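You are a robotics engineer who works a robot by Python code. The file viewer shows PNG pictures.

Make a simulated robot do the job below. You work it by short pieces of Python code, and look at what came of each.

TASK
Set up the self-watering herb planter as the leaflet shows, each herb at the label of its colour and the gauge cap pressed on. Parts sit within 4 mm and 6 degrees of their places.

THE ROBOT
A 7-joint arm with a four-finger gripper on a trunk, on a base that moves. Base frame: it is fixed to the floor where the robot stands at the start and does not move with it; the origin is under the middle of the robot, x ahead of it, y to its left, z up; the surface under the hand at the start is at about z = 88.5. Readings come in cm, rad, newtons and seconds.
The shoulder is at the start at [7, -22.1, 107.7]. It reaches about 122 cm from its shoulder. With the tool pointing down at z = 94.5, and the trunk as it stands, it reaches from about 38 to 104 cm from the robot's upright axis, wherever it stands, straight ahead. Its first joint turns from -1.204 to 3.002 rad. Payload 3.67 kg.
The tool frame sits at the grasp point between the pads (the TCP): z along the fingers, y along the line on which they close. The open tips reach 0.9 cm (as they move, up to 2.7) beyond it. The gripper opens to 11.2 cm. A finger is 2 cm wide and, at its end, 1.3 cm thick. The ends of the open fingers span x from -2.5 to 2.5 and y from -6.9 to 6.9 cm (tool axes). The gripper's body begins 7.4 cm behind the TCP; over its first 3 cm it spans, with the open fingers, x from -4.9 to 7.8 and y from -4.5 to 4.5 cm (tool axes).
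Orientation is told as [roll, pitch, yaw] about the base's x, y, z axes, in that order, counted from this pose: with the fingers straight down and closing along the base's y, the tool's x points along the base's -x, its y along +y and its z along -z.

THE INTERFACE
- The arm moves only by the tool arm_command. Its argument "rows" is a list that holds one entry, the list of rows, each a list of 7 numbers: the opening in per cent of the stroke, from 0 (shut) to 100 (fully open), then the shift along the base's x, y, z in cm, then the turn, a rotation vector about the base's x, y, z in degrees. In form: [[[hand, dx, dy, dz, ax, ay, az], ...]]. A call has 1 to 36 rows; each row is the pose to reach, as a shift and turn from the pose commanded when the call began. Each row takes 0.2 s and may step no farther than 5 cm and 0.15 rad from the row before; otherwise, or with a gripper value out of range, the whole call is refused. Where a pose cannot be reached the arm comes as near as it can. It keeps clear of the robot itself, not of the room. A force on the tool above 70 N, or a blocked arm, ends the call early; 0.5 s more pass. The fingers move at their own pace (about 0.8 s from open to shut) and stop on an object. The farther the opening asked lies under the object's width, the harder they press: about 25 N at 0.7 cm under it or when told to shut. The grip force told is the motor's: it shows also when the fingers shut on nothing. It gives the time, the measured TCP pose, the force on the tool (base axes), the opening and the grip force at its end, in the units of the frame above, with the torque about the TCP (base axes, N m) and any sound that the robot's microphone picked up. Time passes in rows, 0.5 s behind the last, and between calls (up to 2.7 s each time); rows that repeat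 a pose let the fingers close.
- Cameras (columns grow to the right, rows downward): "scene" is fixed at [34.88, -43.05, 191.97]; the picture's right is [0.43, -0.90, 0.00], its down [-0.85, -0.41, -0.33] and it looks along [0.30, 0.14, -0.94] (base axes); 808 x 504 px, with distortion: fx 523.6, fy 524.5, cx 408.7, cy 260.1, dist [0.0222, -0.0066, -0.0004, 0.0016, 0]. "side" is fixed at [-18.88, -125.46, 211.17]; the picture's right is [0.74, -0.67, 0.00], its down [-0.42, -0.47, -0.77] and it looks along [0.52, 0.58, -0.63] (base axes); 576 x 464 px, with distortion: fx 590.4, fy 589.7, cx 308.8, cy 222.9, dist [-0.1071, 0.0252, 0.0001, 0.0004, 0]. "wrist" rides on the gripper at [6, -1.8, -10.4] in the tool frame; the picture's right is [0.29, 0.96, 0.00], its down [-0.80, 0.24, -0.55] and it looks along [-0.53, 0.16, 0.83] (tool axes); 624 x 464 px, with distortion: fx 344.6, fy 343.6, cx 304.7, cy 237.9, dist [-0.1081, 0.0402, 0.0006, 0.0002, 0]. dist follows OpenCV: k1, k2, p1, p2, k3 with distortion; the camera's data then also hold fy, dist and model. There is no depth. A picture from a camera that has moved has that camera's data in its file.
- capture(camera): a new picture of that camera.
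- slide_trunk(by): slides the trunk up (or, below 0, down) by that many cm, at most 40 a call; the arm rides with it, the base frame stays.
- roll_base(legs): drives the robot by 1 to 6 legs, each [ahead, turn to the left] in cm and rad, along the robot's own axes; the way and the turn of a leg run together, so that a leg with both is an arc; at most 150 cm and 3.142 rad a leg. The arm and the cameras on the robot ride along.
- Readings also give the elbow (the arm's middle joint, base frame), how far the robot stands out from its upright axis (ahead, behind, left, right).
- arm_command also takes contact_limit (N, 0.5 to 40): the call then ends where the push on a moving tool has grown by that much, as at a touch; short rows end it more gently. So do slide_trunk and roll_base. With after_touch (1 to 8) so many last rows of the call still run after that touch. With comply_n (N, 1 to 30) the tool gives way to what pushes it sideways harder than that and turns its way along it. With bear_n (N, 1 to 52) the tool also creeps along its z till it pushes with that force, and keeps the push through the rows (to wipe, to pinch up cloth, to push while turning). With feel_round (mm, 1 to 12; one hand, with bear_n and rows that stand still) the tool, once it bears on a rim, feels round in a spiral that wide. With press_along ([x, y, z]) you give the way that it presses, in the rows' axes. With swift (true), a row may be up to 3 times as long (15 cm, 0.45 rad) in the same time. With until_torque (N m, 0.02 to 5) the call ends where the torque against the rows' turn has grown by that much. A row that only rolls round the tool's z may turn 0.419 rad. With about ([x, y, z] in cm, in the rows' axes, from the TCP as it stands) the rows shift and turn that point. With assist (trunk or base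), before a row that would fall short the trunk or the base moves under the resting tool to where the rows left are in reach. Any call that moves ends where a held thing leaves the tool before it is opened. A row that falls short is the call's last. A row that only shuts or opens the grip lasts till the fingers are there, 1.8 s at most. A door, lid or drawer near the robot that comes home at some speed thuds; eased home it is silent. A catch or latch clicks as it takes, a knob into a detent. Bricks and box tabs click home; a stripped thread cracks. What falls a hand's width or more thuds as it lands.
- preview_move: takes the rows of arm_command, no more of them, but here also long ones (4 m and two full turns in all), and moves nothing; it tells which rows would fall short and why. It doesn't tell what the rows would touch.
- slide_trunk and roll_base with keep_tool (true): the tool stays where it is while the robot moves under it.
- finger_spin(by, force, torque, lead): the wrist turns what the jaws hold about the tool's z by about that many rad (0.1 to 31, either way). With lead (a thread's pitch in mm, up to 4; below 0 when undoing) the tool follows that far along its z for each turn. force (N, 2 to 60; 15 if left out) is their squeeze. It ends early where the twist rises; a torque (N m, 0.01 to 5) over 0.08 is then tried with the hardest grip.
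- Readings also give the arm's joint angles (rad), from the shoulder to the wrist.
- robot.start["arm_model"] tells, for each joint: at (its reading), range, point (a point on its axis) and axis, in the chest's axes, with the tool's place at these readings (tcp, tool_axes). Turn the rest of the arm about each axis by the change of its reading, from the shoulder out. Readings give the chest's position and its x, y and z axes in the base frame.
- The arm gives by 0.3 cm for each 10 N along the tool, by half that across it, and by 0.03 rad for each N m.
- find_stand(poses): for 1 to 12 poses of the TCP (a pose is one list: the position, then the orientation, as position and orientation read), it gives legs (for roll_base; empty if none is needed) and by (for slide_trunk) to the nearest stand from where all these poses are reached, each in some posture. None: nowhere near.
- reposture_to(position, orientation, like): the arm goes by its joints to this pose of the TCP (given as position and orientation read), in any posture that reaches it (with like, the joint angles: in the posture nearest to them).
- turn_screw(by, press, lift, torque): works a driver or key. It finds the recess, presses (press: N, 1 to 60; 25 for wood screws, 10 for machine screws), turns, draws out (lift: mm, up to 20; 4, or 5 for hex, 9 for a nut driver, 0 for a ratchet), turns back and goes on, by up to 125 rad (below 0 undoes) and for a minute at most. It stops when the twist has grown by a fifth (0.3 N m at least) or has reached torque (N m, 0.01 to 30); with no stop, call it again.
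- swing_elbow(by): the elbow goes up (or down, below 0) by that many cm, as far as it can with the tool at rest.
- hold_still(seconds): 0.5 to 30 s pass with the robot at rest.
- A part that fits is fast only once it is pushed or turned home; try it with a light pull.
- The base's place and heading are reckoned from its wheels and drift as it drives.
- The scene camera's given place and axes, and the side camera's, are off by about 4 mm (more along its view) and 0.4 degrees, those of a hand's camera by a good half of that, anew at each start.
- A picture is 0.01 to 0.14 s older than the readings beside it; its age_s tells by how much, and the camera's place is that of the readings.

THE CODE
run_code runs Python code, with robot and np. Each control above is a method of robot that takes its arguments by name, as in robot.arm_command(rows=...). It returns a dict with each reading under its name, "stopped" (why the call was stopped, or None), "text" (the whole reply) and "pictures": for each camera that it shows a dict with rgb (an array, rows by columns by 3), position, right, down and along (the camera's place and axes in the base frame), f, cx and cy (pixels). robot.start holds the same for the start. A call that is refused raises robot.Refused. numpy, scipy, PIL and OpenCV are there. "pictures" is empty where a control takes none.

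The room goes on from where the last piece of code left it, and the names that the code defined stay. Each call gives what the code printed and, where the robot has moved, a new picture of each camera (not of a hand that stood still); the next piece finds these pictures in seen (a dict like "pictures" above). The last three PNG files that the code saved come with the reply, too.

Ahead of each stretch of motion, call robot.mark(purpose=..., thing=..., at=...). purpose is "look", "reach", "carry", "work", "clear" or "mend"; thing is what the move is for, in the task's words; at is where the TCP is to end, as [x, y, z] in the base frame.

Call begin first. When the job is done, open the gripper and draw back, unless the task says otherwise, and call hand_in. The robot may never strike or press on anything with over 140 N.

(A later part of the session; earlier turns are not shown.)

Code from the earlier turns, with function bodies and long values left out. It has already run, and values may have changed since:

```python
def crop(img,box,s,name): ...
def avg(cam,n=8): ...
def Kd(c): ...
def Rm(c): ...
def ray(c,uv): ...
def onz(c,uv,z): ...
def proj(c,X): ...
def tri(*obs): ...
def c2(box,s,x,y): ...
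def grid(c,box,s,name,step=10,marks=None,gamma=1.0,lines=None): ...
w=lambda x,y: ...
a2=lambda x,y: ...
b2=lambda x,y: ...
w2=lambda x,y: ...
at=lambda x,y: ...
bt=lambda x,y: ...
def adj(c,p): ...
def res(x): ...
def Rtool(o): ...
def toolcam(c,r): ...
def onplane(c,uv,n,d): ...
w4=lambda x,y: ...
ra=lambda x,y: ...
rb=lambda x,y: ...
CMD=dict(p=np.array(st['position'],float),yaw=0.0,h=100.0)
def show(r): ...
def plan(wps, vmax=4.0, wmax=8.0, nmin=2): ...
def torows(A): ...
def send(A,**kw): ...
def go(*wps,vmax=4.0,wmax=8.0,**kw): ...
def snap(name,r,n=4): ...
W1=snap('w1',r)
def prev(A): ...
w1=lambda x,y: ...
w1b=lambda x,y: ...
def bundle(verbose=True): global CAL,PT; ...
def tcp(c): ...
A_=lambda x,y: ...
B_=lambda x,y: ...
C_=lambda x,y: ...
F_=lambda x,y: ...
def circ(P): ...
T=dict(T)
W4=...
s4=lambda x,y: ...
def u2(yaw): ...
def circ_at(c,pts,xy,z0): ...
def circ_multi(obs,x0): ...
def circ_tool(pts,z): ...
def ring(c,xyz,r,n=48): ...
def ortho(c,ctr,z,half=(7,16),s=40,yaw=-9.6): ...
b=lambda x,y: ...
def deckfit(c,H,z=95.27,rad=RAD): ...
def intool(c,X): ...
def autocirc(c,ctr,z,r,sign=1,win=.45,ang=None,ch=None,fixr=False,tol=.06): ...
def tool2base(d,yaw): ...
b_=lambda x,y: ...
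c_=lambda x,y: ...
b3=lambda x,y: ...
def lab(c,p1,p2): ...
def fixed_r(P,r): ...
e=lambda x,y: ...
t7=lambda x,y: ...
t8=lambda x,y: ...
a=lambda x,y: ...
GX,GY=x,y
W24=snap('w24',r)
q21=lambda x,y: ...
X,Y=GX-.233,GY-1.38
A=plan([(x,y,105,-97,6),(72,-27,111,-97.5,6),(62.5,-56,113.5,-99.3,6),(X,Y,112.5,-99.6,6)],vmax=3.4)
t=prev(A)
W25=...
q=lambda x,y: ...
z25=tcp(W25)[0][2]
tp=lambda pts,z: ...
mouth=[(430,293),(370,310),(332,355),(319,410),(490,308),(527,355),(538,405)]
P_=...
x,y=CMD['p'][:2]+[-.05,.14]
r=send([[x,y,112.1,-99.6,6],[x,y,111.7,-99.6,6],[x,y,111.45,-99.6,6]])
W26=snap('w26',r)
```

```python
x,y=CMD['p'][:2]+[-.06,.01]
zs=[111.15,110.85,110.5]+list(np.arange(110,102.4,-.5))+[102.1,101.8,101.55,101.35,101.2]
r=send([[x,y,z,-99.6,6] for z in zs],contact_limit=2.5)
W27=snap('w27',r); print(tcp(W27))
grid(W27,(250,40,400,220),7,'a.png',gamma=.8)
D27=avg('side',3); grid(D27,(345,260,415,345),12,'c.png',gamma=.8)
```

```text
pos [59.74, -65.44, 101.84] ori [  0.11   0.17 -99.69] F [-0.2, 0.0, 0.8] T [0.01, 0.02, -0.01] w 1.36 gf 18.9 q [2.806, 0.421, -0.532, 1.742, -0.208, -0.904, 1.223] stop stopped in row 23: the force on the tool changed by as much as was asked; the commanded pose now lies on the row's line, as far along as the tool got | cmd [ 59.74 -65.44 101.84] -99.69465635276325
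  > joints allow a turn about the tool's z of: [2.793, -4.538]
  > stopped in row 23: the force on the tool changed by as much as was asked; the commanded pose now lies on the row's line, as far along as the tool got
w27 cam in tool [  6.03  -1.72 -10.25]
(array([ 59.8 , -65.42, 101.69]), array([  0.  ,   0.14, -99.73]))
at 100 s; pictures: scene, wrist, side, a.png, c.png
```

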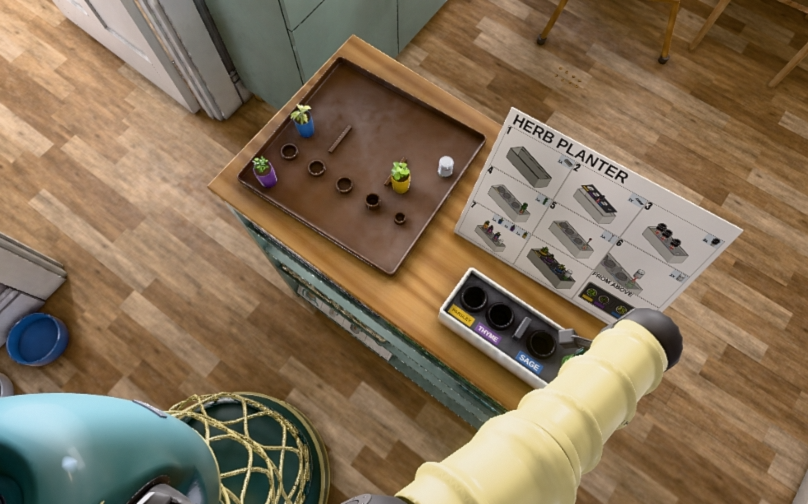

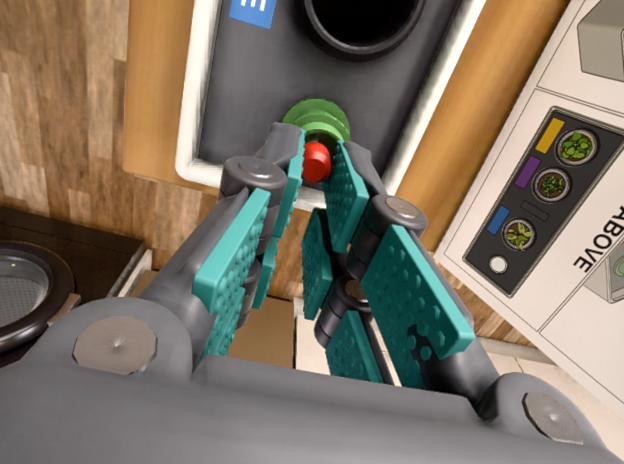

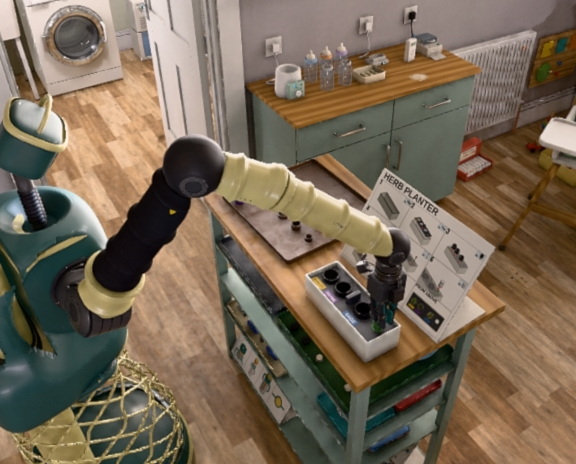

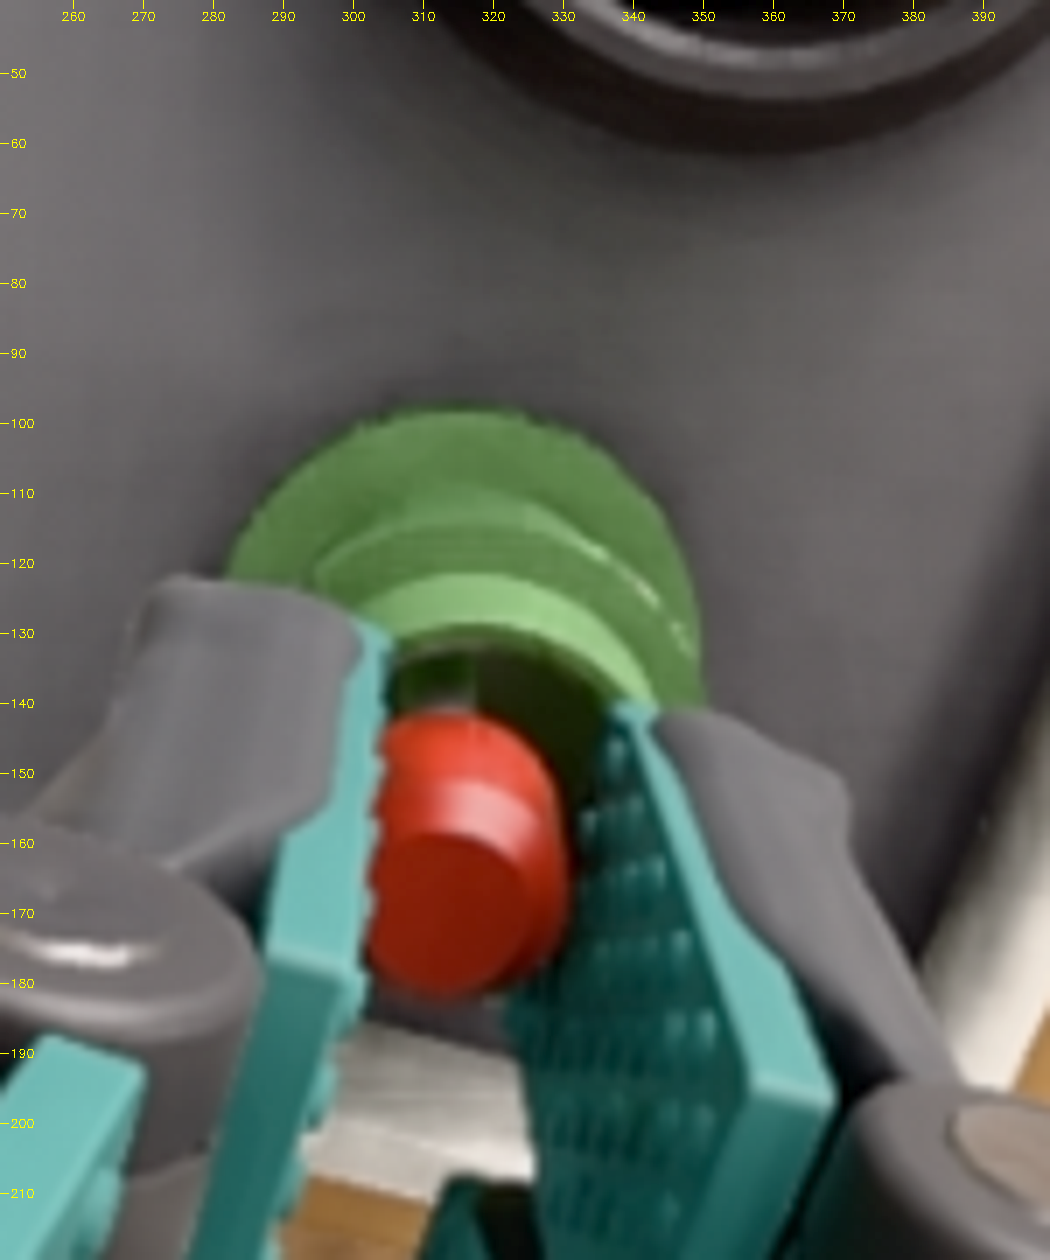

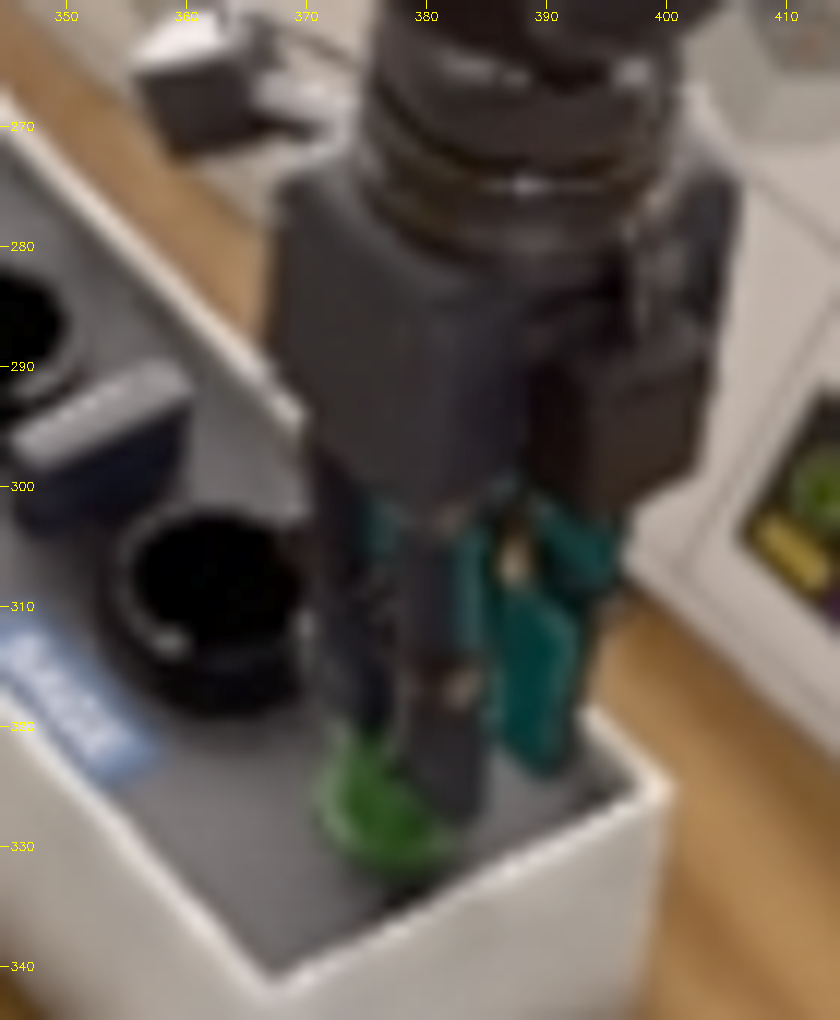

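```python
a4=lambda x,y:c2((160,0),6,x,y)
for z in(88.7,89.0,89.3,89.6):
    Q=onz(W4,[a4(275,832),a4(560,895),a4(372,230),a4(305,650)],z); print(z,np.round((Q[:,:2]-[61.3,-53.4])@u2(-9.8).T,2).tolist())
k=lambda x,y:c2((455,150),12,x,y); k1=lambda x,y:c2((0,70),12,x,y)
red24=[k(*p) for p in[(343,710),(345,610),(400,505),(500,430),(620,390),(730,392)]]
top24=[k(*p) for p in[(450,845),(560,888),(700,868),(820,775),(890,660),(900,570)]]
bot24=[k(*p) for p in[(200,240),(280,175),(390,150),(480,170)]]
red1=[k1(*p) for p in[(5,303),(80,355),(150,425),(205,520),(225,620),(205,700)]]
bot1=[k1(*p) for p in[(440,225),(520,305),(575,400),(588,480),(565,570)]]
print('red',circ_multi([(W24,red24),(W1,red1)],[89.4,-25.8,92,1.45]))
print('bot',circ_multi([(W24,bot24),(W1,bot1)],[89.4,-25.8,89,1.45]))
for z in(93.0,93.3,93.6): print(z,circ(onz(W24,top24,z)))
for z in(88.9,89.2): print(z,circ(onz(W24,bot24,z)))
```

```text
88.7 [[-4.44, 14.0], [-4.22, 10.0], [3.35, 14.05], [-1.86, 14.0]]
89.0 [[-4.32, 13.95], [-4.11, 9.99], [3.38, 14.0], [-1.78, 13.94]]
89.3 [[-4.21, 13.89], [-4.0, 9.97], [3.41, 13.94], [-1.69, 13.88]]
89.6 [[-4.1, 13.83], [-3.89, 9.96], [3.44, 13.88], [-1.61, 13.83]]
red (array([ 89.09, -25.48,  93.29,   1.69]), np.float64(0.094))
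bot (array([ 89.15, -25.6 ,  89.84,   1.85]), np.float64(0.078))
93.0 (array([ 89.59, -25.71]), np.float64(1.479), 0.021)
93.3 (array([ 89.35, -25.58]), np.float64(1.458), 0.02)
93.6 (array([ 89.12, -25.46]), np.float64(1.437), 0.02)
88.9 (array([ 89.34, -25.4 ]), np.float64(1.366), 0.01)
89.2 (array([ 89.15, -25.3 ]), np.float64(1.35), 0.01)
at 100 s; pictures: none, as the robot has not moved
```

```python
CMD['p']=np.array([x,y,101.88]); CMD['yaw']=-99.6
robot.mark(purpose='clear',thing='gauge float',at=[x,y,105.5])
r=send([[x,y,101.88,-99.6,24],[x,y,102.6,-99.6,24],[x,y,103.9,-99.6,25],[x,y+.1,105.5,-99.6,26]])
W28=snap('w28',r); print(tcp(W28))
robot.mark(purpose='reach',thing='gauge cap',at=[89.35,-25.55,93.8])
A=plan([(61.5,-55,107.5,-99.3,30),(70,-32,107.5,-98,38),(82,-25.2,105.5,-97,42),(89.4,-25.55,98.2,-97,42)],vmax=4.2)
t=prev(A); print(len(A),t); print(A[:,:3].round(1).tolist())
if 'every row' in t:
    r=send(A); W29=snap('w29',r); print(tcp(W29))
    grid(W28,(250,40,400,220),6,'b.png',gamma=.8)
    grid(W29,(230,60,400,240),7,'a.png',gamma=1.6)
    D29=avg('side',3); grid(D29,(345,285,415,345),14,'c.png',gamma=.8); S29=avg('scene',3)
```

```text
pos [59.82, -65.34, 105.48] ori [  0.     0.29 -99.69] F [0.8, -0.5, -0.4] T [0.03, -0.02, 0.01] w 3.08 gf 0.1 q [2.836, 0.398, -0.538, 1.714, -0.195, -0.969, 1.215] stop None | cmd [ 59.89 -65.3  105.5 ] -99.6
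  > joints allow a turn about the tool's z of: [2.793, -4.363]
w28 cam in tool [  6.08  -1.71 -10.14]
(array([ 59.93, -65.29, 105.23]), array([  0.08,   0.22, -99.72]))
17 every row is in reach
[[60.0, -63.8, 105.9], [60.5, -60.7, 106.7], [61.1, -56.9, 107.4], [61.9, -53.0, 107.5], [62.8, -49.2, 107.5], [63.9, -45.3, 107.5], [65.1, -41.6, 107.5], [66.6, -37.9, 107.5], [68.4, -34.4, 107.5], [70.7, -31.2, 107.5], [73.8, -28.7, 107.2], [77.1, -26.7, 106.7], [80.7, -25.3, 105.9], [84.3, -25.2, 104.2], [87.1, -25.3, 101.4], [88.6, -25.4, 99.3], [89.4, -25.6, 98.2]]
pos [89.39, -25.49, 98.28] ori [  0.11   0.06 -96.83] F [-0.1, -0.5, 0.4] T [0.04, 0.0, 0.01] w 4.67 gf 0.1 q [2.354, -0.012, -0.086, 1.325, 0.082, -1.033, 1.595] stop None | cmd [ 89.4  -25.55  98.2 ] -97.0
  > joints allow a turn about the tool's z of: [1.745, -5.236]
w29 cam in tool [  5.97  -1.72 -10.3 ]
(array([ 89.47, -25.53,  98.18]), array([  0.12,   0.05, -96.78]))
at 106 s; pictures: scene, wrist, side, b.png, a.png, c.png
```

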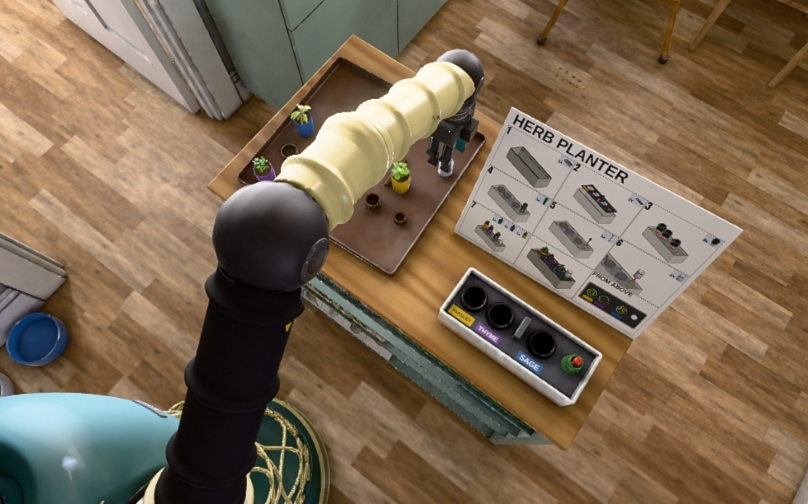

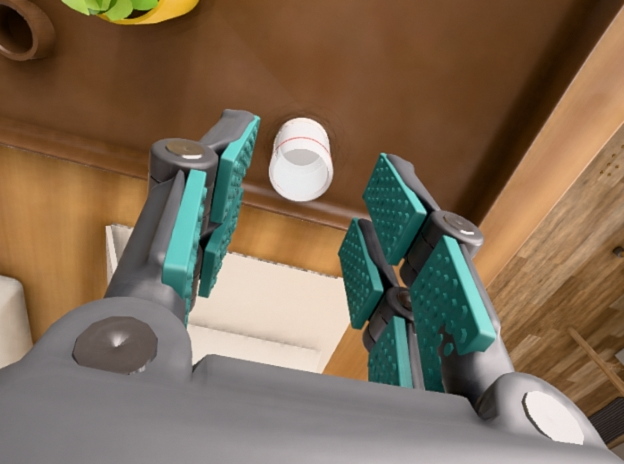

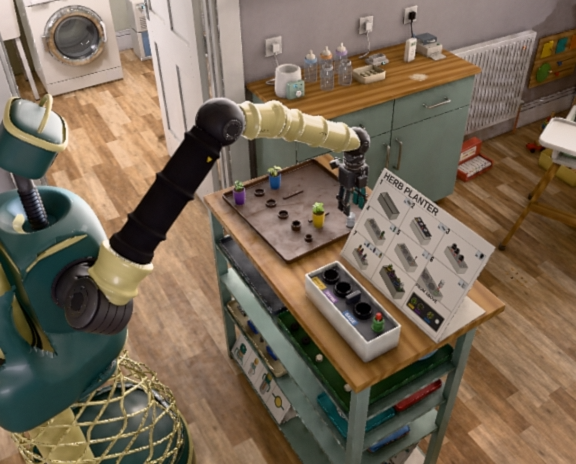

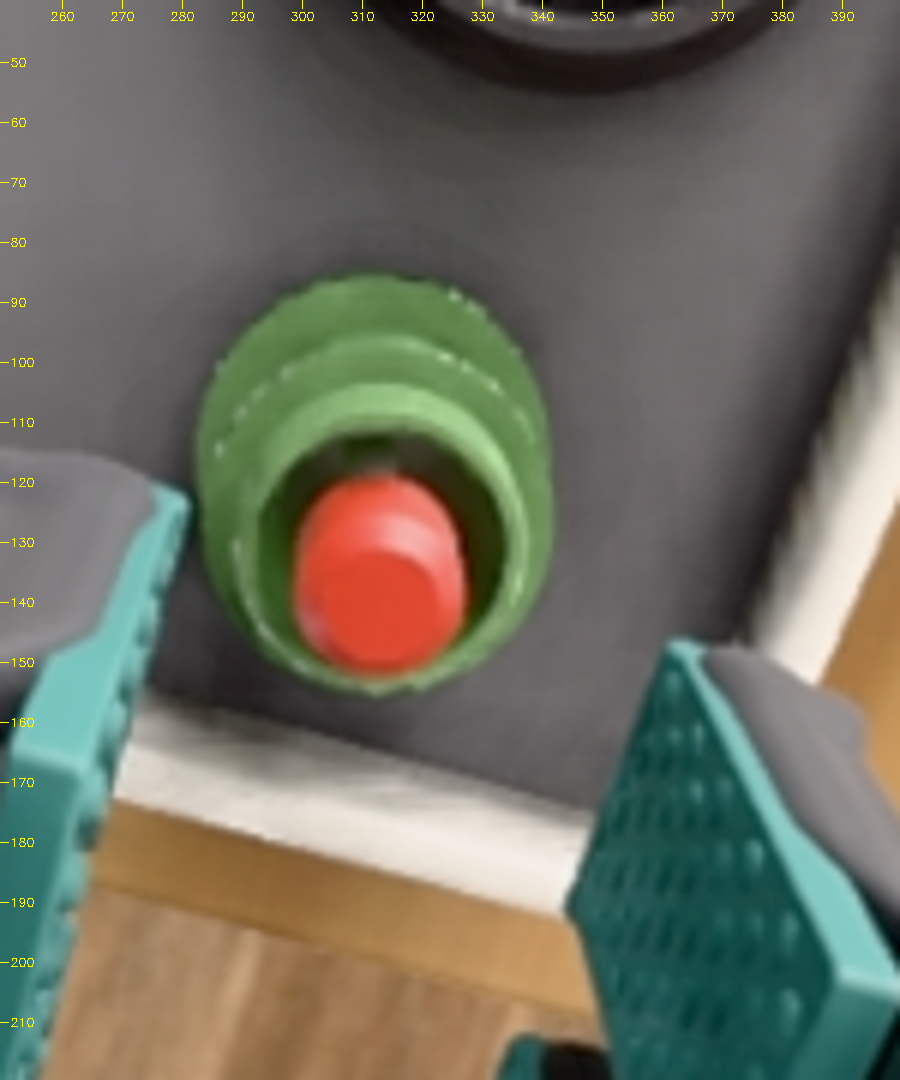

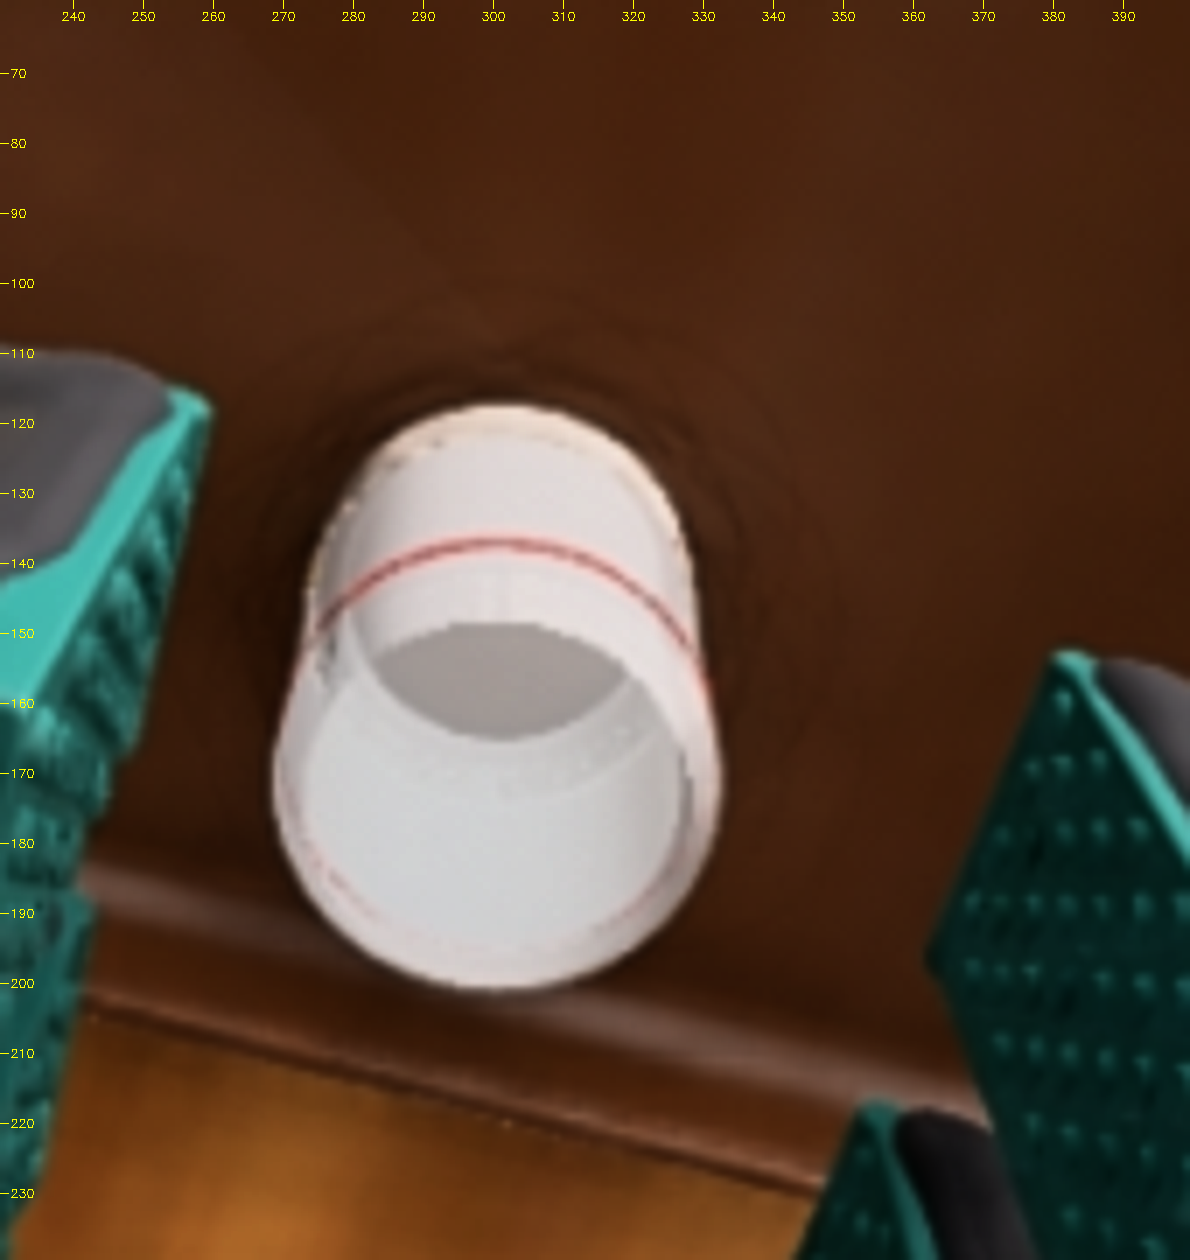

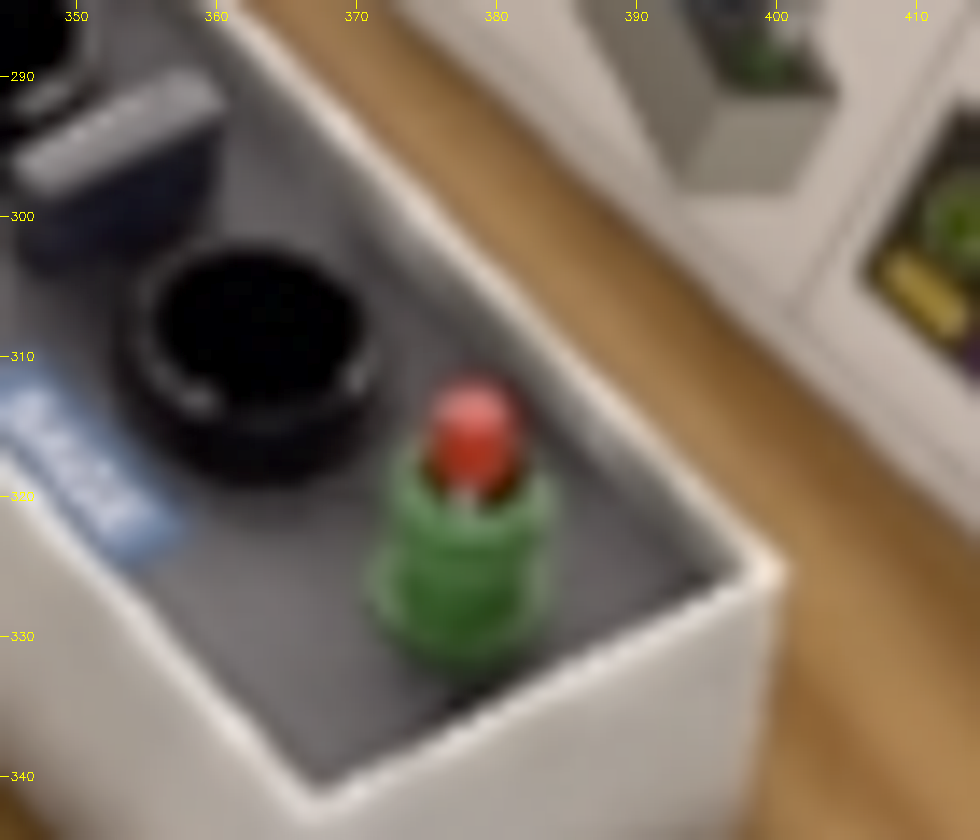

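```python
q=lambda x,y:c2((230,60),7,x,y)
top29=[q(*p) for p in[(272,780),(305,890),(390,966),(500,992),(610,963),(692,885),(722,780)]]
red29=[q(*p) for p in[(320,632),(380,572),(440,548),(500,541),(570,551),(640,590),(690,645)]]
bot29=[q(*p) for p in[(385,452),(440,413),(510,404),(580,418),(640,462)]]
print('top',circ_multi([(W24,top24),(W29,top29)],[89.4,-25.6,93.3,1.45]))
print('red',circ_multi([(W24,red24),(W29,red29)],[89.4,-25.6,92,1.45]))
print('bot',circ_multi([(W24,bot24),(W29,bot29)],[89.4,-25.6,89,1.45]))
for z in(93.2,93.4,93.6):
    cc=circ(onz(W29,top29,z)); print(z,cc,intool(W29,np.r_[cc[0],z]),'red',circ_at(W29,red29,cc[0],92),'bot',circ_at(W29,bot29,cc[0],89))
k=lambda x,y:c2((250,40),6,x,y)
z28=tcp(W28)[0][2]
tb=circ(onz(W28,[k(*p) for p in[(375,697),(275,650),(236,560),(480,655),(527,560),(380,410)]],98.6)); print('tube top',tb)
print('knob',circ_at(W28,[k(*p) for p in[(380,548),(325,608),(380,668),(437,608)]],tb[0],100))
```

```text
top (array([ 89.31, -25.64,  93.28,   1.53]), np.float64(0.076))
red (array([ 89.34, -25.65,  92.37,   1.43]), np.float64(0.05))
bot (array([ 89.36, -25.48,  88.75,   1.32]), np.float64(0.061))
93.2 (array([ 89.32, -25.79]), np.float64(1.533), 0.004) [-0.27 -0.13  4.98] red (array([92.48,  1.54]), np.float64(0.013)) bot (array([88.64,  1.5 ]), np.float64(0.028))
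93.4 (array([ 89.31, -25.7 ]), np.float64(1.513), 0.004) [-0.19 -0.15  4.78] red (array([92.69,  1.52]), np.float64(0.012)) bot (array([88.9 ,  1.48]), np.float64(0.027))
93.6 (array([ 89.3 , -25.62]), np.float64(1.493), 0.004) [-0.11 -0.17  4.58] red (array([92.9,  1.5]), np.float64(0.012)) bot (array([89.16,  1.47]), np.float64(0.027))
tube top (array([ 60.21, -63.99]), np.float64(1.205), 0.008)
knob (array([99.97,  0.46]), np.float64(0.034))
at 106 s; pictures: none, as the robot has not moved
```

```python
x,y=CMD['p'][0]-.06,CMD['p'][1]-.24
r=send([[x,y,97.4,-97,40],[x,y,96.2,-97,38],[x,y,94.9,-97,38],[x,y,94.1,-97,38],[x,y,93.75,-97,38],[x,y,93.75,-97,18]])
Wg=snap('g6',r); print(tcp(Wg))
grid(Wg,(230,100,400,280),7,'a.png',gamma=1.6)
```

```text
pos [89.26, -25.91, 93.83] ori [  0.11   0.06 -96.83] F [0.4, 0.2, 0.0] T [0.0, 0.02, -0.01] w 2.87 gf 19.9 q [2.313, -0.01, -0.087, 1.351, 0.089, -0.963, 1.587] stop None | cmd [ 89.34 -25.79  93.75] -97.0
  > joints allow a turn about the tool's z of: [1.745, -5.236]
g6 cam in tool [  6.02  -1.79 -10.25]
(array([ 89.27, -25.87,  93.66]), array([  0.04,   0.19, -96.8 ]))
at 108 s; pictures: scene, wrist, side, a.png
```

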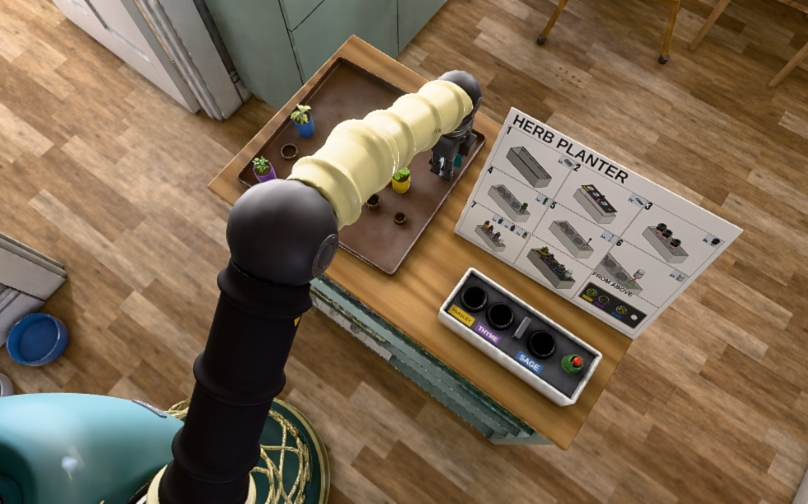

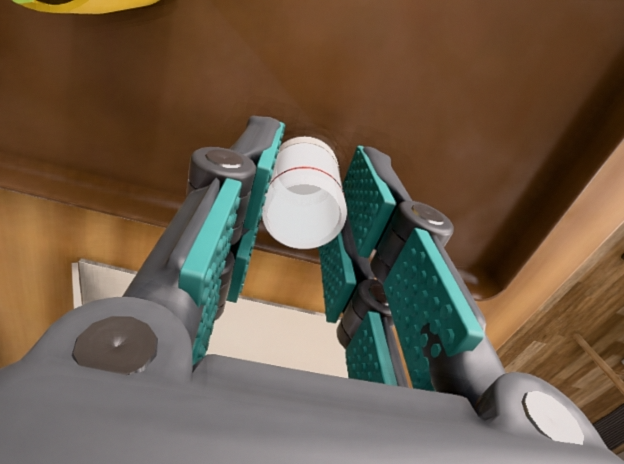

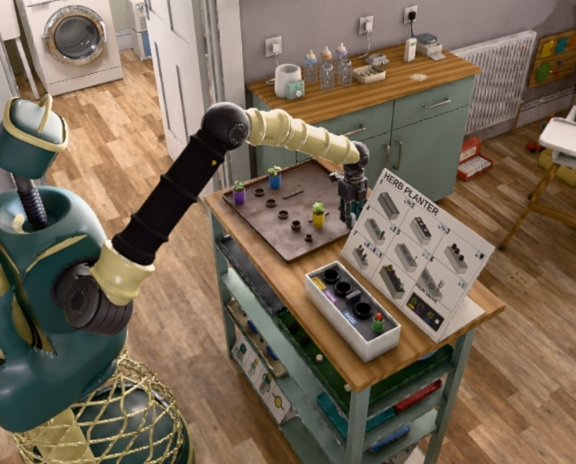

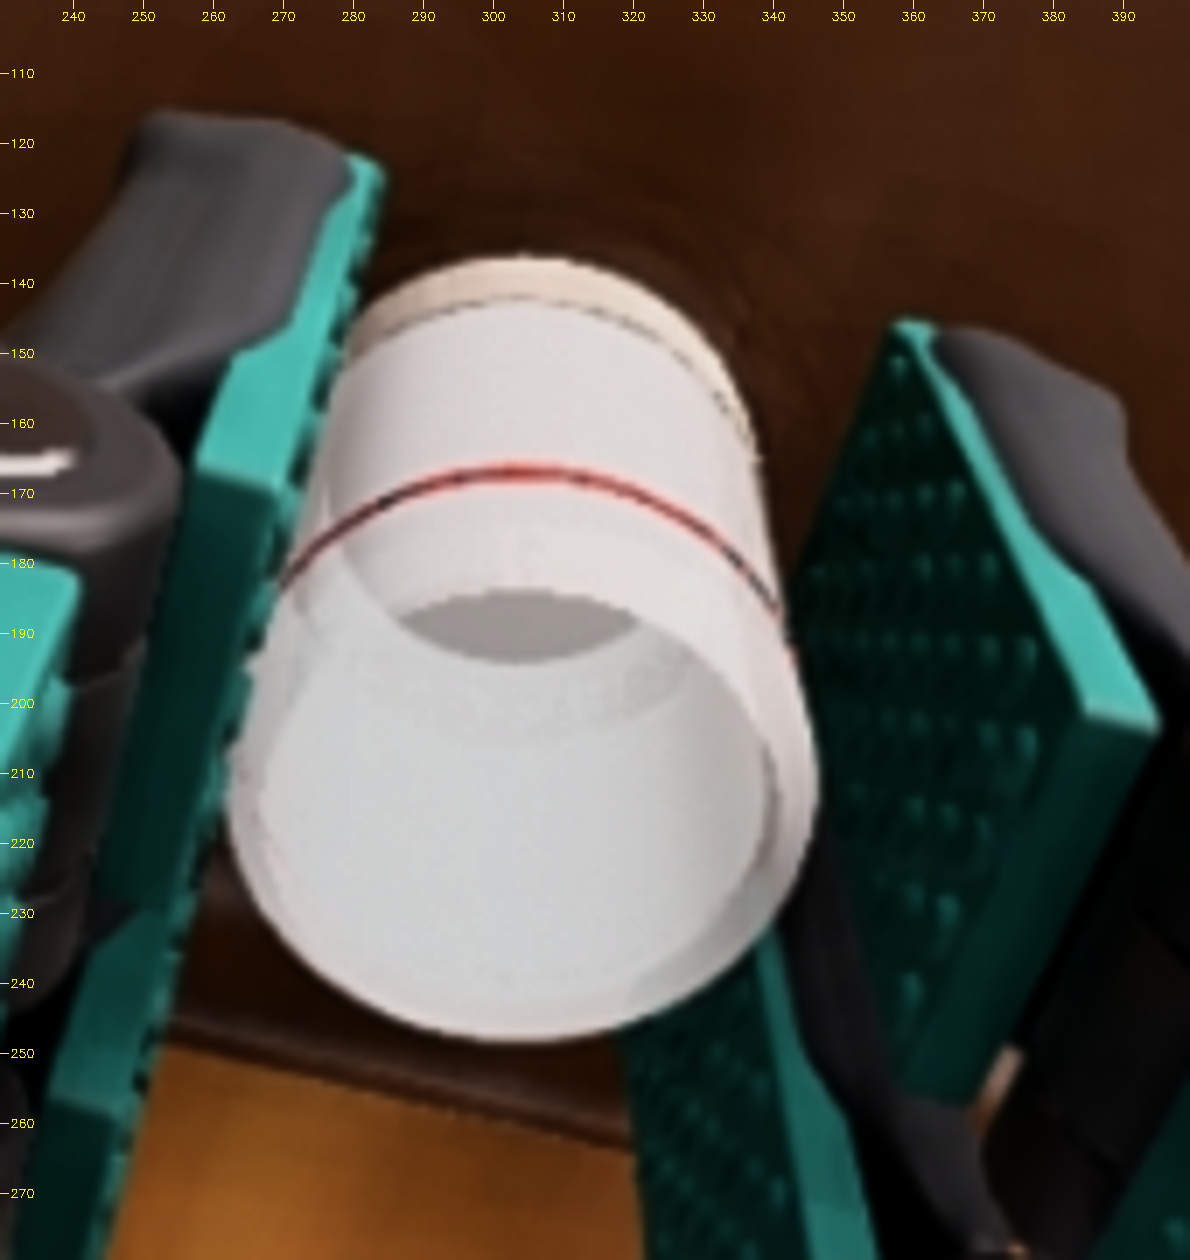

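```python
robot.mark(purpose='carry',thing='gauge cap',at=[GX,GY,103.3])
A=plan([(x-.3,y,98,-97,18),(82,-25.6,106,-97,18),(70,-32,108.5,-98,18),(61.3,-57,108.3,-99.4,18),(GX,GY,106.0,-99.6,18)],vmax=4)
t=prev(A); print(len(A),t); print(A[:,:3].round(1).tolist())
if 'every row' in t:
    r=send(A); W30=snap('w30',r); print(tcp(W30))
    grid(W30,(230,70,400,260),7,'a.png',gamma=1.2)
    D30=avg('side',3); grid(D30,(345,270,415,345),14,'c.png',gamma=.8)
```

```text
18 every row is in reach
[[89.3, -25.8, 95.3], [89.0, -25.8, 98.5], [87.1, -25.7, 101.9], [84.3, -25.6, 104.6], [80.8, -25.7, 106.4], [77.2, -26.9, 107.4], [73.8, -28.8, 108.1], [70.7, -31.2, 108.5], [68.4, -34.3, 108.5], [66.6, -37.9, 108.5], [65.2, -41.5, 108.5], [64.0, -45.3, 108.4], [63.0, -49.1, 108.4], [62.1, -52.9, 108.4], [61.3, -56.8, 108.3], [60.7, -60.6, 107.5], [60.4, -63.0, 106.5], [60.2, -64.2, 106.0]]
pos [60.13, -63.97, 105.85] ori [  0.11   0.11 -99.52] F [0.2, 0.8, -0.1] T [-0.06, 0.03, 0.01] w 2.87 gf 19.7 q [2.841, 0.379, -0.525, 1.726, -0.19, -0.969, 1.225] stop None | cmd [ 60.23 -64.17 106.  ] -99.59999999999998
  > joints allow a turn about the tool's z of: [2.793, -4.538]
w30 cam in tool [  5.91  -1.72 -10.43]
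(array([ 60.2 , -64.07, 105.89]), array([  0.11,   0.07, -99.47]))
at 112 s; pictures: scene, wrist, side, a.png, c.png
```

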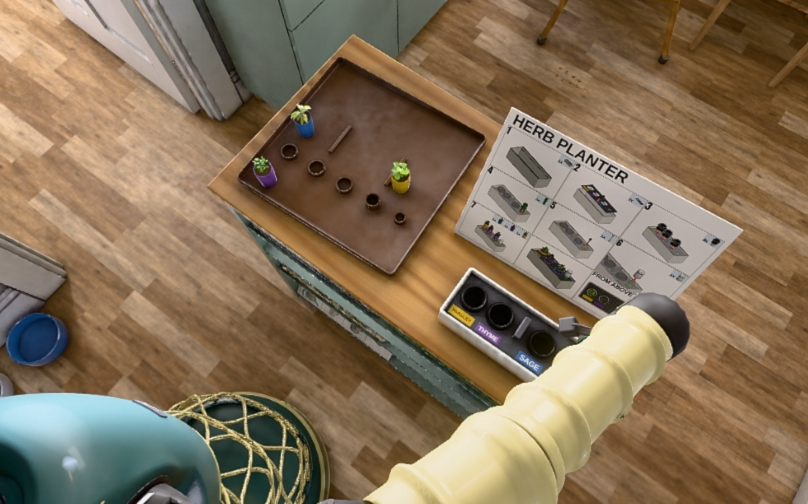

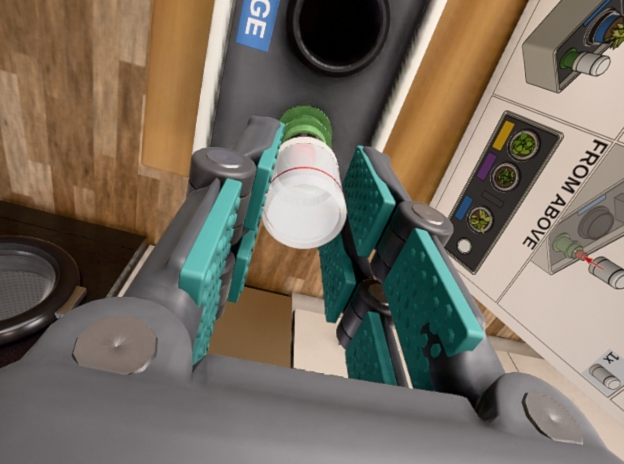

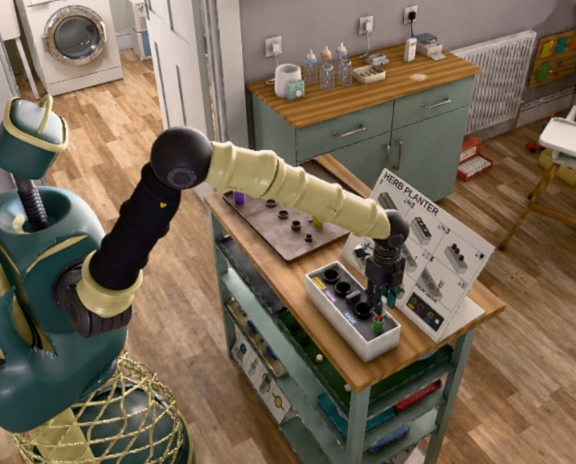

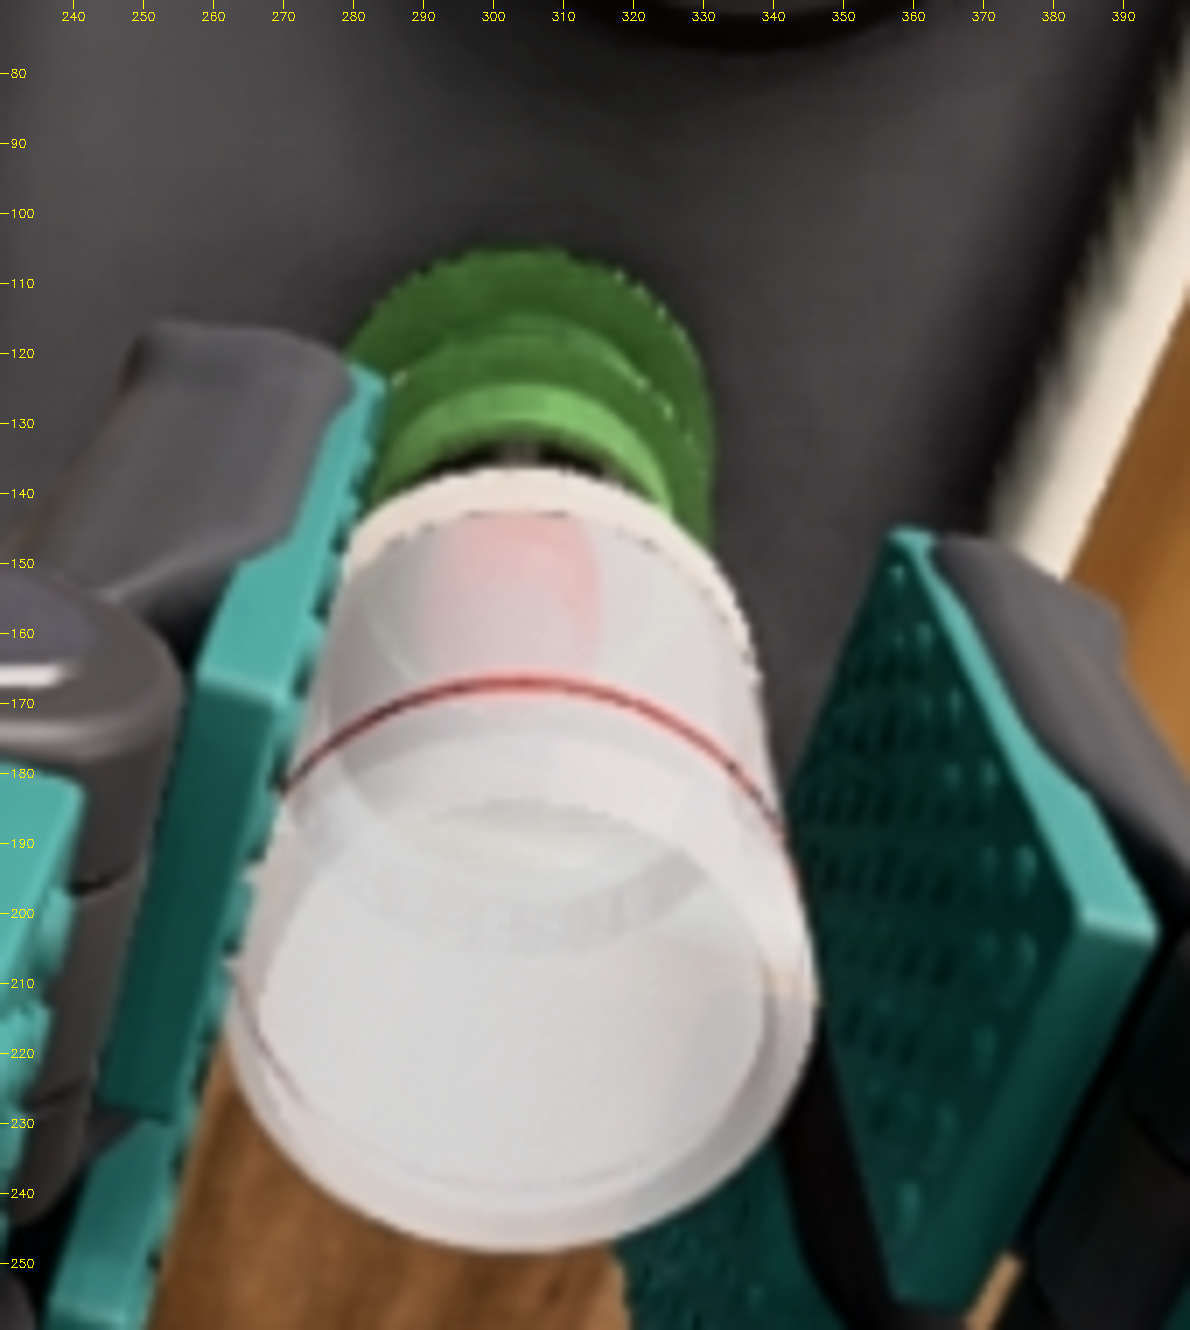

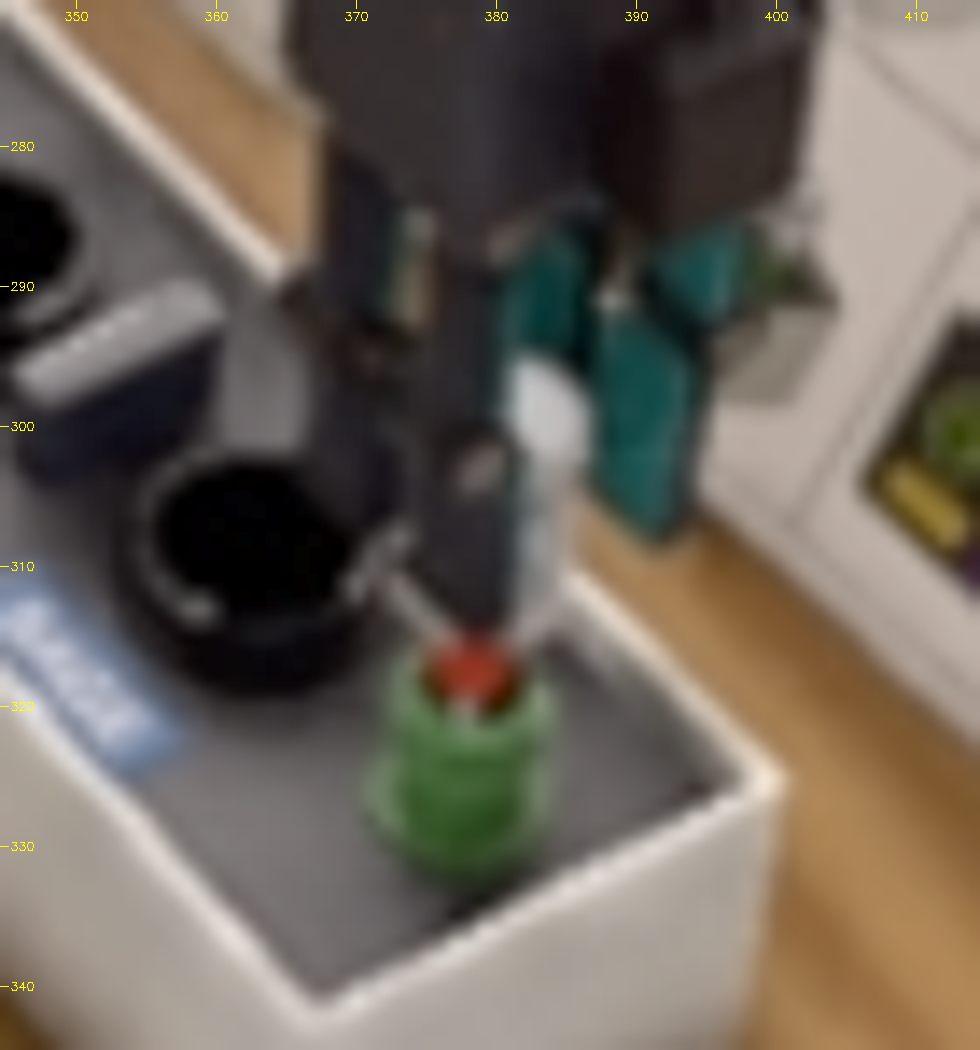

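```python
q=lambda x,y:c2((230,70),7,x,y); z30=tcp(W30)[0][2]-.05
P_=tp([(520,385),(450,397),(395,437),(590,400),(640,440),(665,490)],z30-97.8); print('spigot base',circ(P_),fixed_r(P_,1.2)[0])
P_=tp([(520,441),(470,450),(435,472),(570,451),(610,475)],z30-98.6); print('mouth',circ(P_),fixed_r(P_,1.04)[0])
P_=tp([(520,247),(430,268),(355,340),(620,275),(685,345),(713,430)],z30-95.4); print('collar',circ(P_),fixed_r(P_,1.69)[0])
P_=tp([(525,465),(440,480),(360,525),(610,483),(690,535),(738,600)],4.7); print('cap bottom',circ(P_),fixed_r(P_,1.49)[0])
P_=tp([(224,1000),(262,1130),(380,1225),(510,1254),(650,1225),(770,1130),(819,1000)],.2); print('cap top',circ(P_))
```

```text
spigot base (array([ 0.01, -0.09]), np.float64(1.234), 0.008) [ 0.05 -0.09]
mouth (array([ 0.06, -0.07]), np.float64(0.982), 0.003) [-0.   -0.05]
collar (array([ 0.07, -0.09]), np.float64(1.671), 0.011) [ 0.05 -0.09]
cap bottom (array([ 0.06, -0.06]), np.float64(1.571), 0.005) [ 0.15 -0.07]
cap top (array([ 0.2, -0.1]), np.float64(1.502), 0.012)
at 112 s; pictures: none, as the robot has not moved
```

```python
robot.mark(purpose='work',thing='gauge cap',at=[GX,GY,102.6])
x,y=CMD['p'][:2]+[0,-.07]
zs=[105.5,105,104.5,104.05,103.7,103.45,103.2,103.0,102.8,102.6,102.4,102.2]
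r=send([[x,y,z,-99.6,18] for z in zs],contact_limit=5)
W31=snap('w31',r); print(tcp(W31))
grid(W31,(230,70,400,260),7,'a.png',gamma=1.2)
```

```text
pos [60.16, -64.28, 102.56] ori [  0.11   0.11 -99.52] F [0.3, 0.2, 2.3] T [0.05, 0.0, 0.0] w 2.87 gf 20.0 q [2.81, 0.401, -0.524, 1.749, -0.197, -0.909, 1.227] stop stopped in row 12: the force on the tool changed by as much as was asked; the commanded pose now lies on the row's line, as far along as the tool got | cmd [ 60.16 -64.28 102.56] -99.522769014224
  > joints allow a turn about the tool's z of: [2.793, -4.538]
  > stopped in row 12: the force on the tool changed by as much as was asked; the commanded pose now lies on the row's line, as far along as the tool got
w31 cam in tool [  6.07  -1.76 -10.15]
(array([ 60.22, -64.22, 102.31]), array([  0.13,   0.13, -99.48]))
at 115 s; pictures: scene, wrist, side, a.png
```

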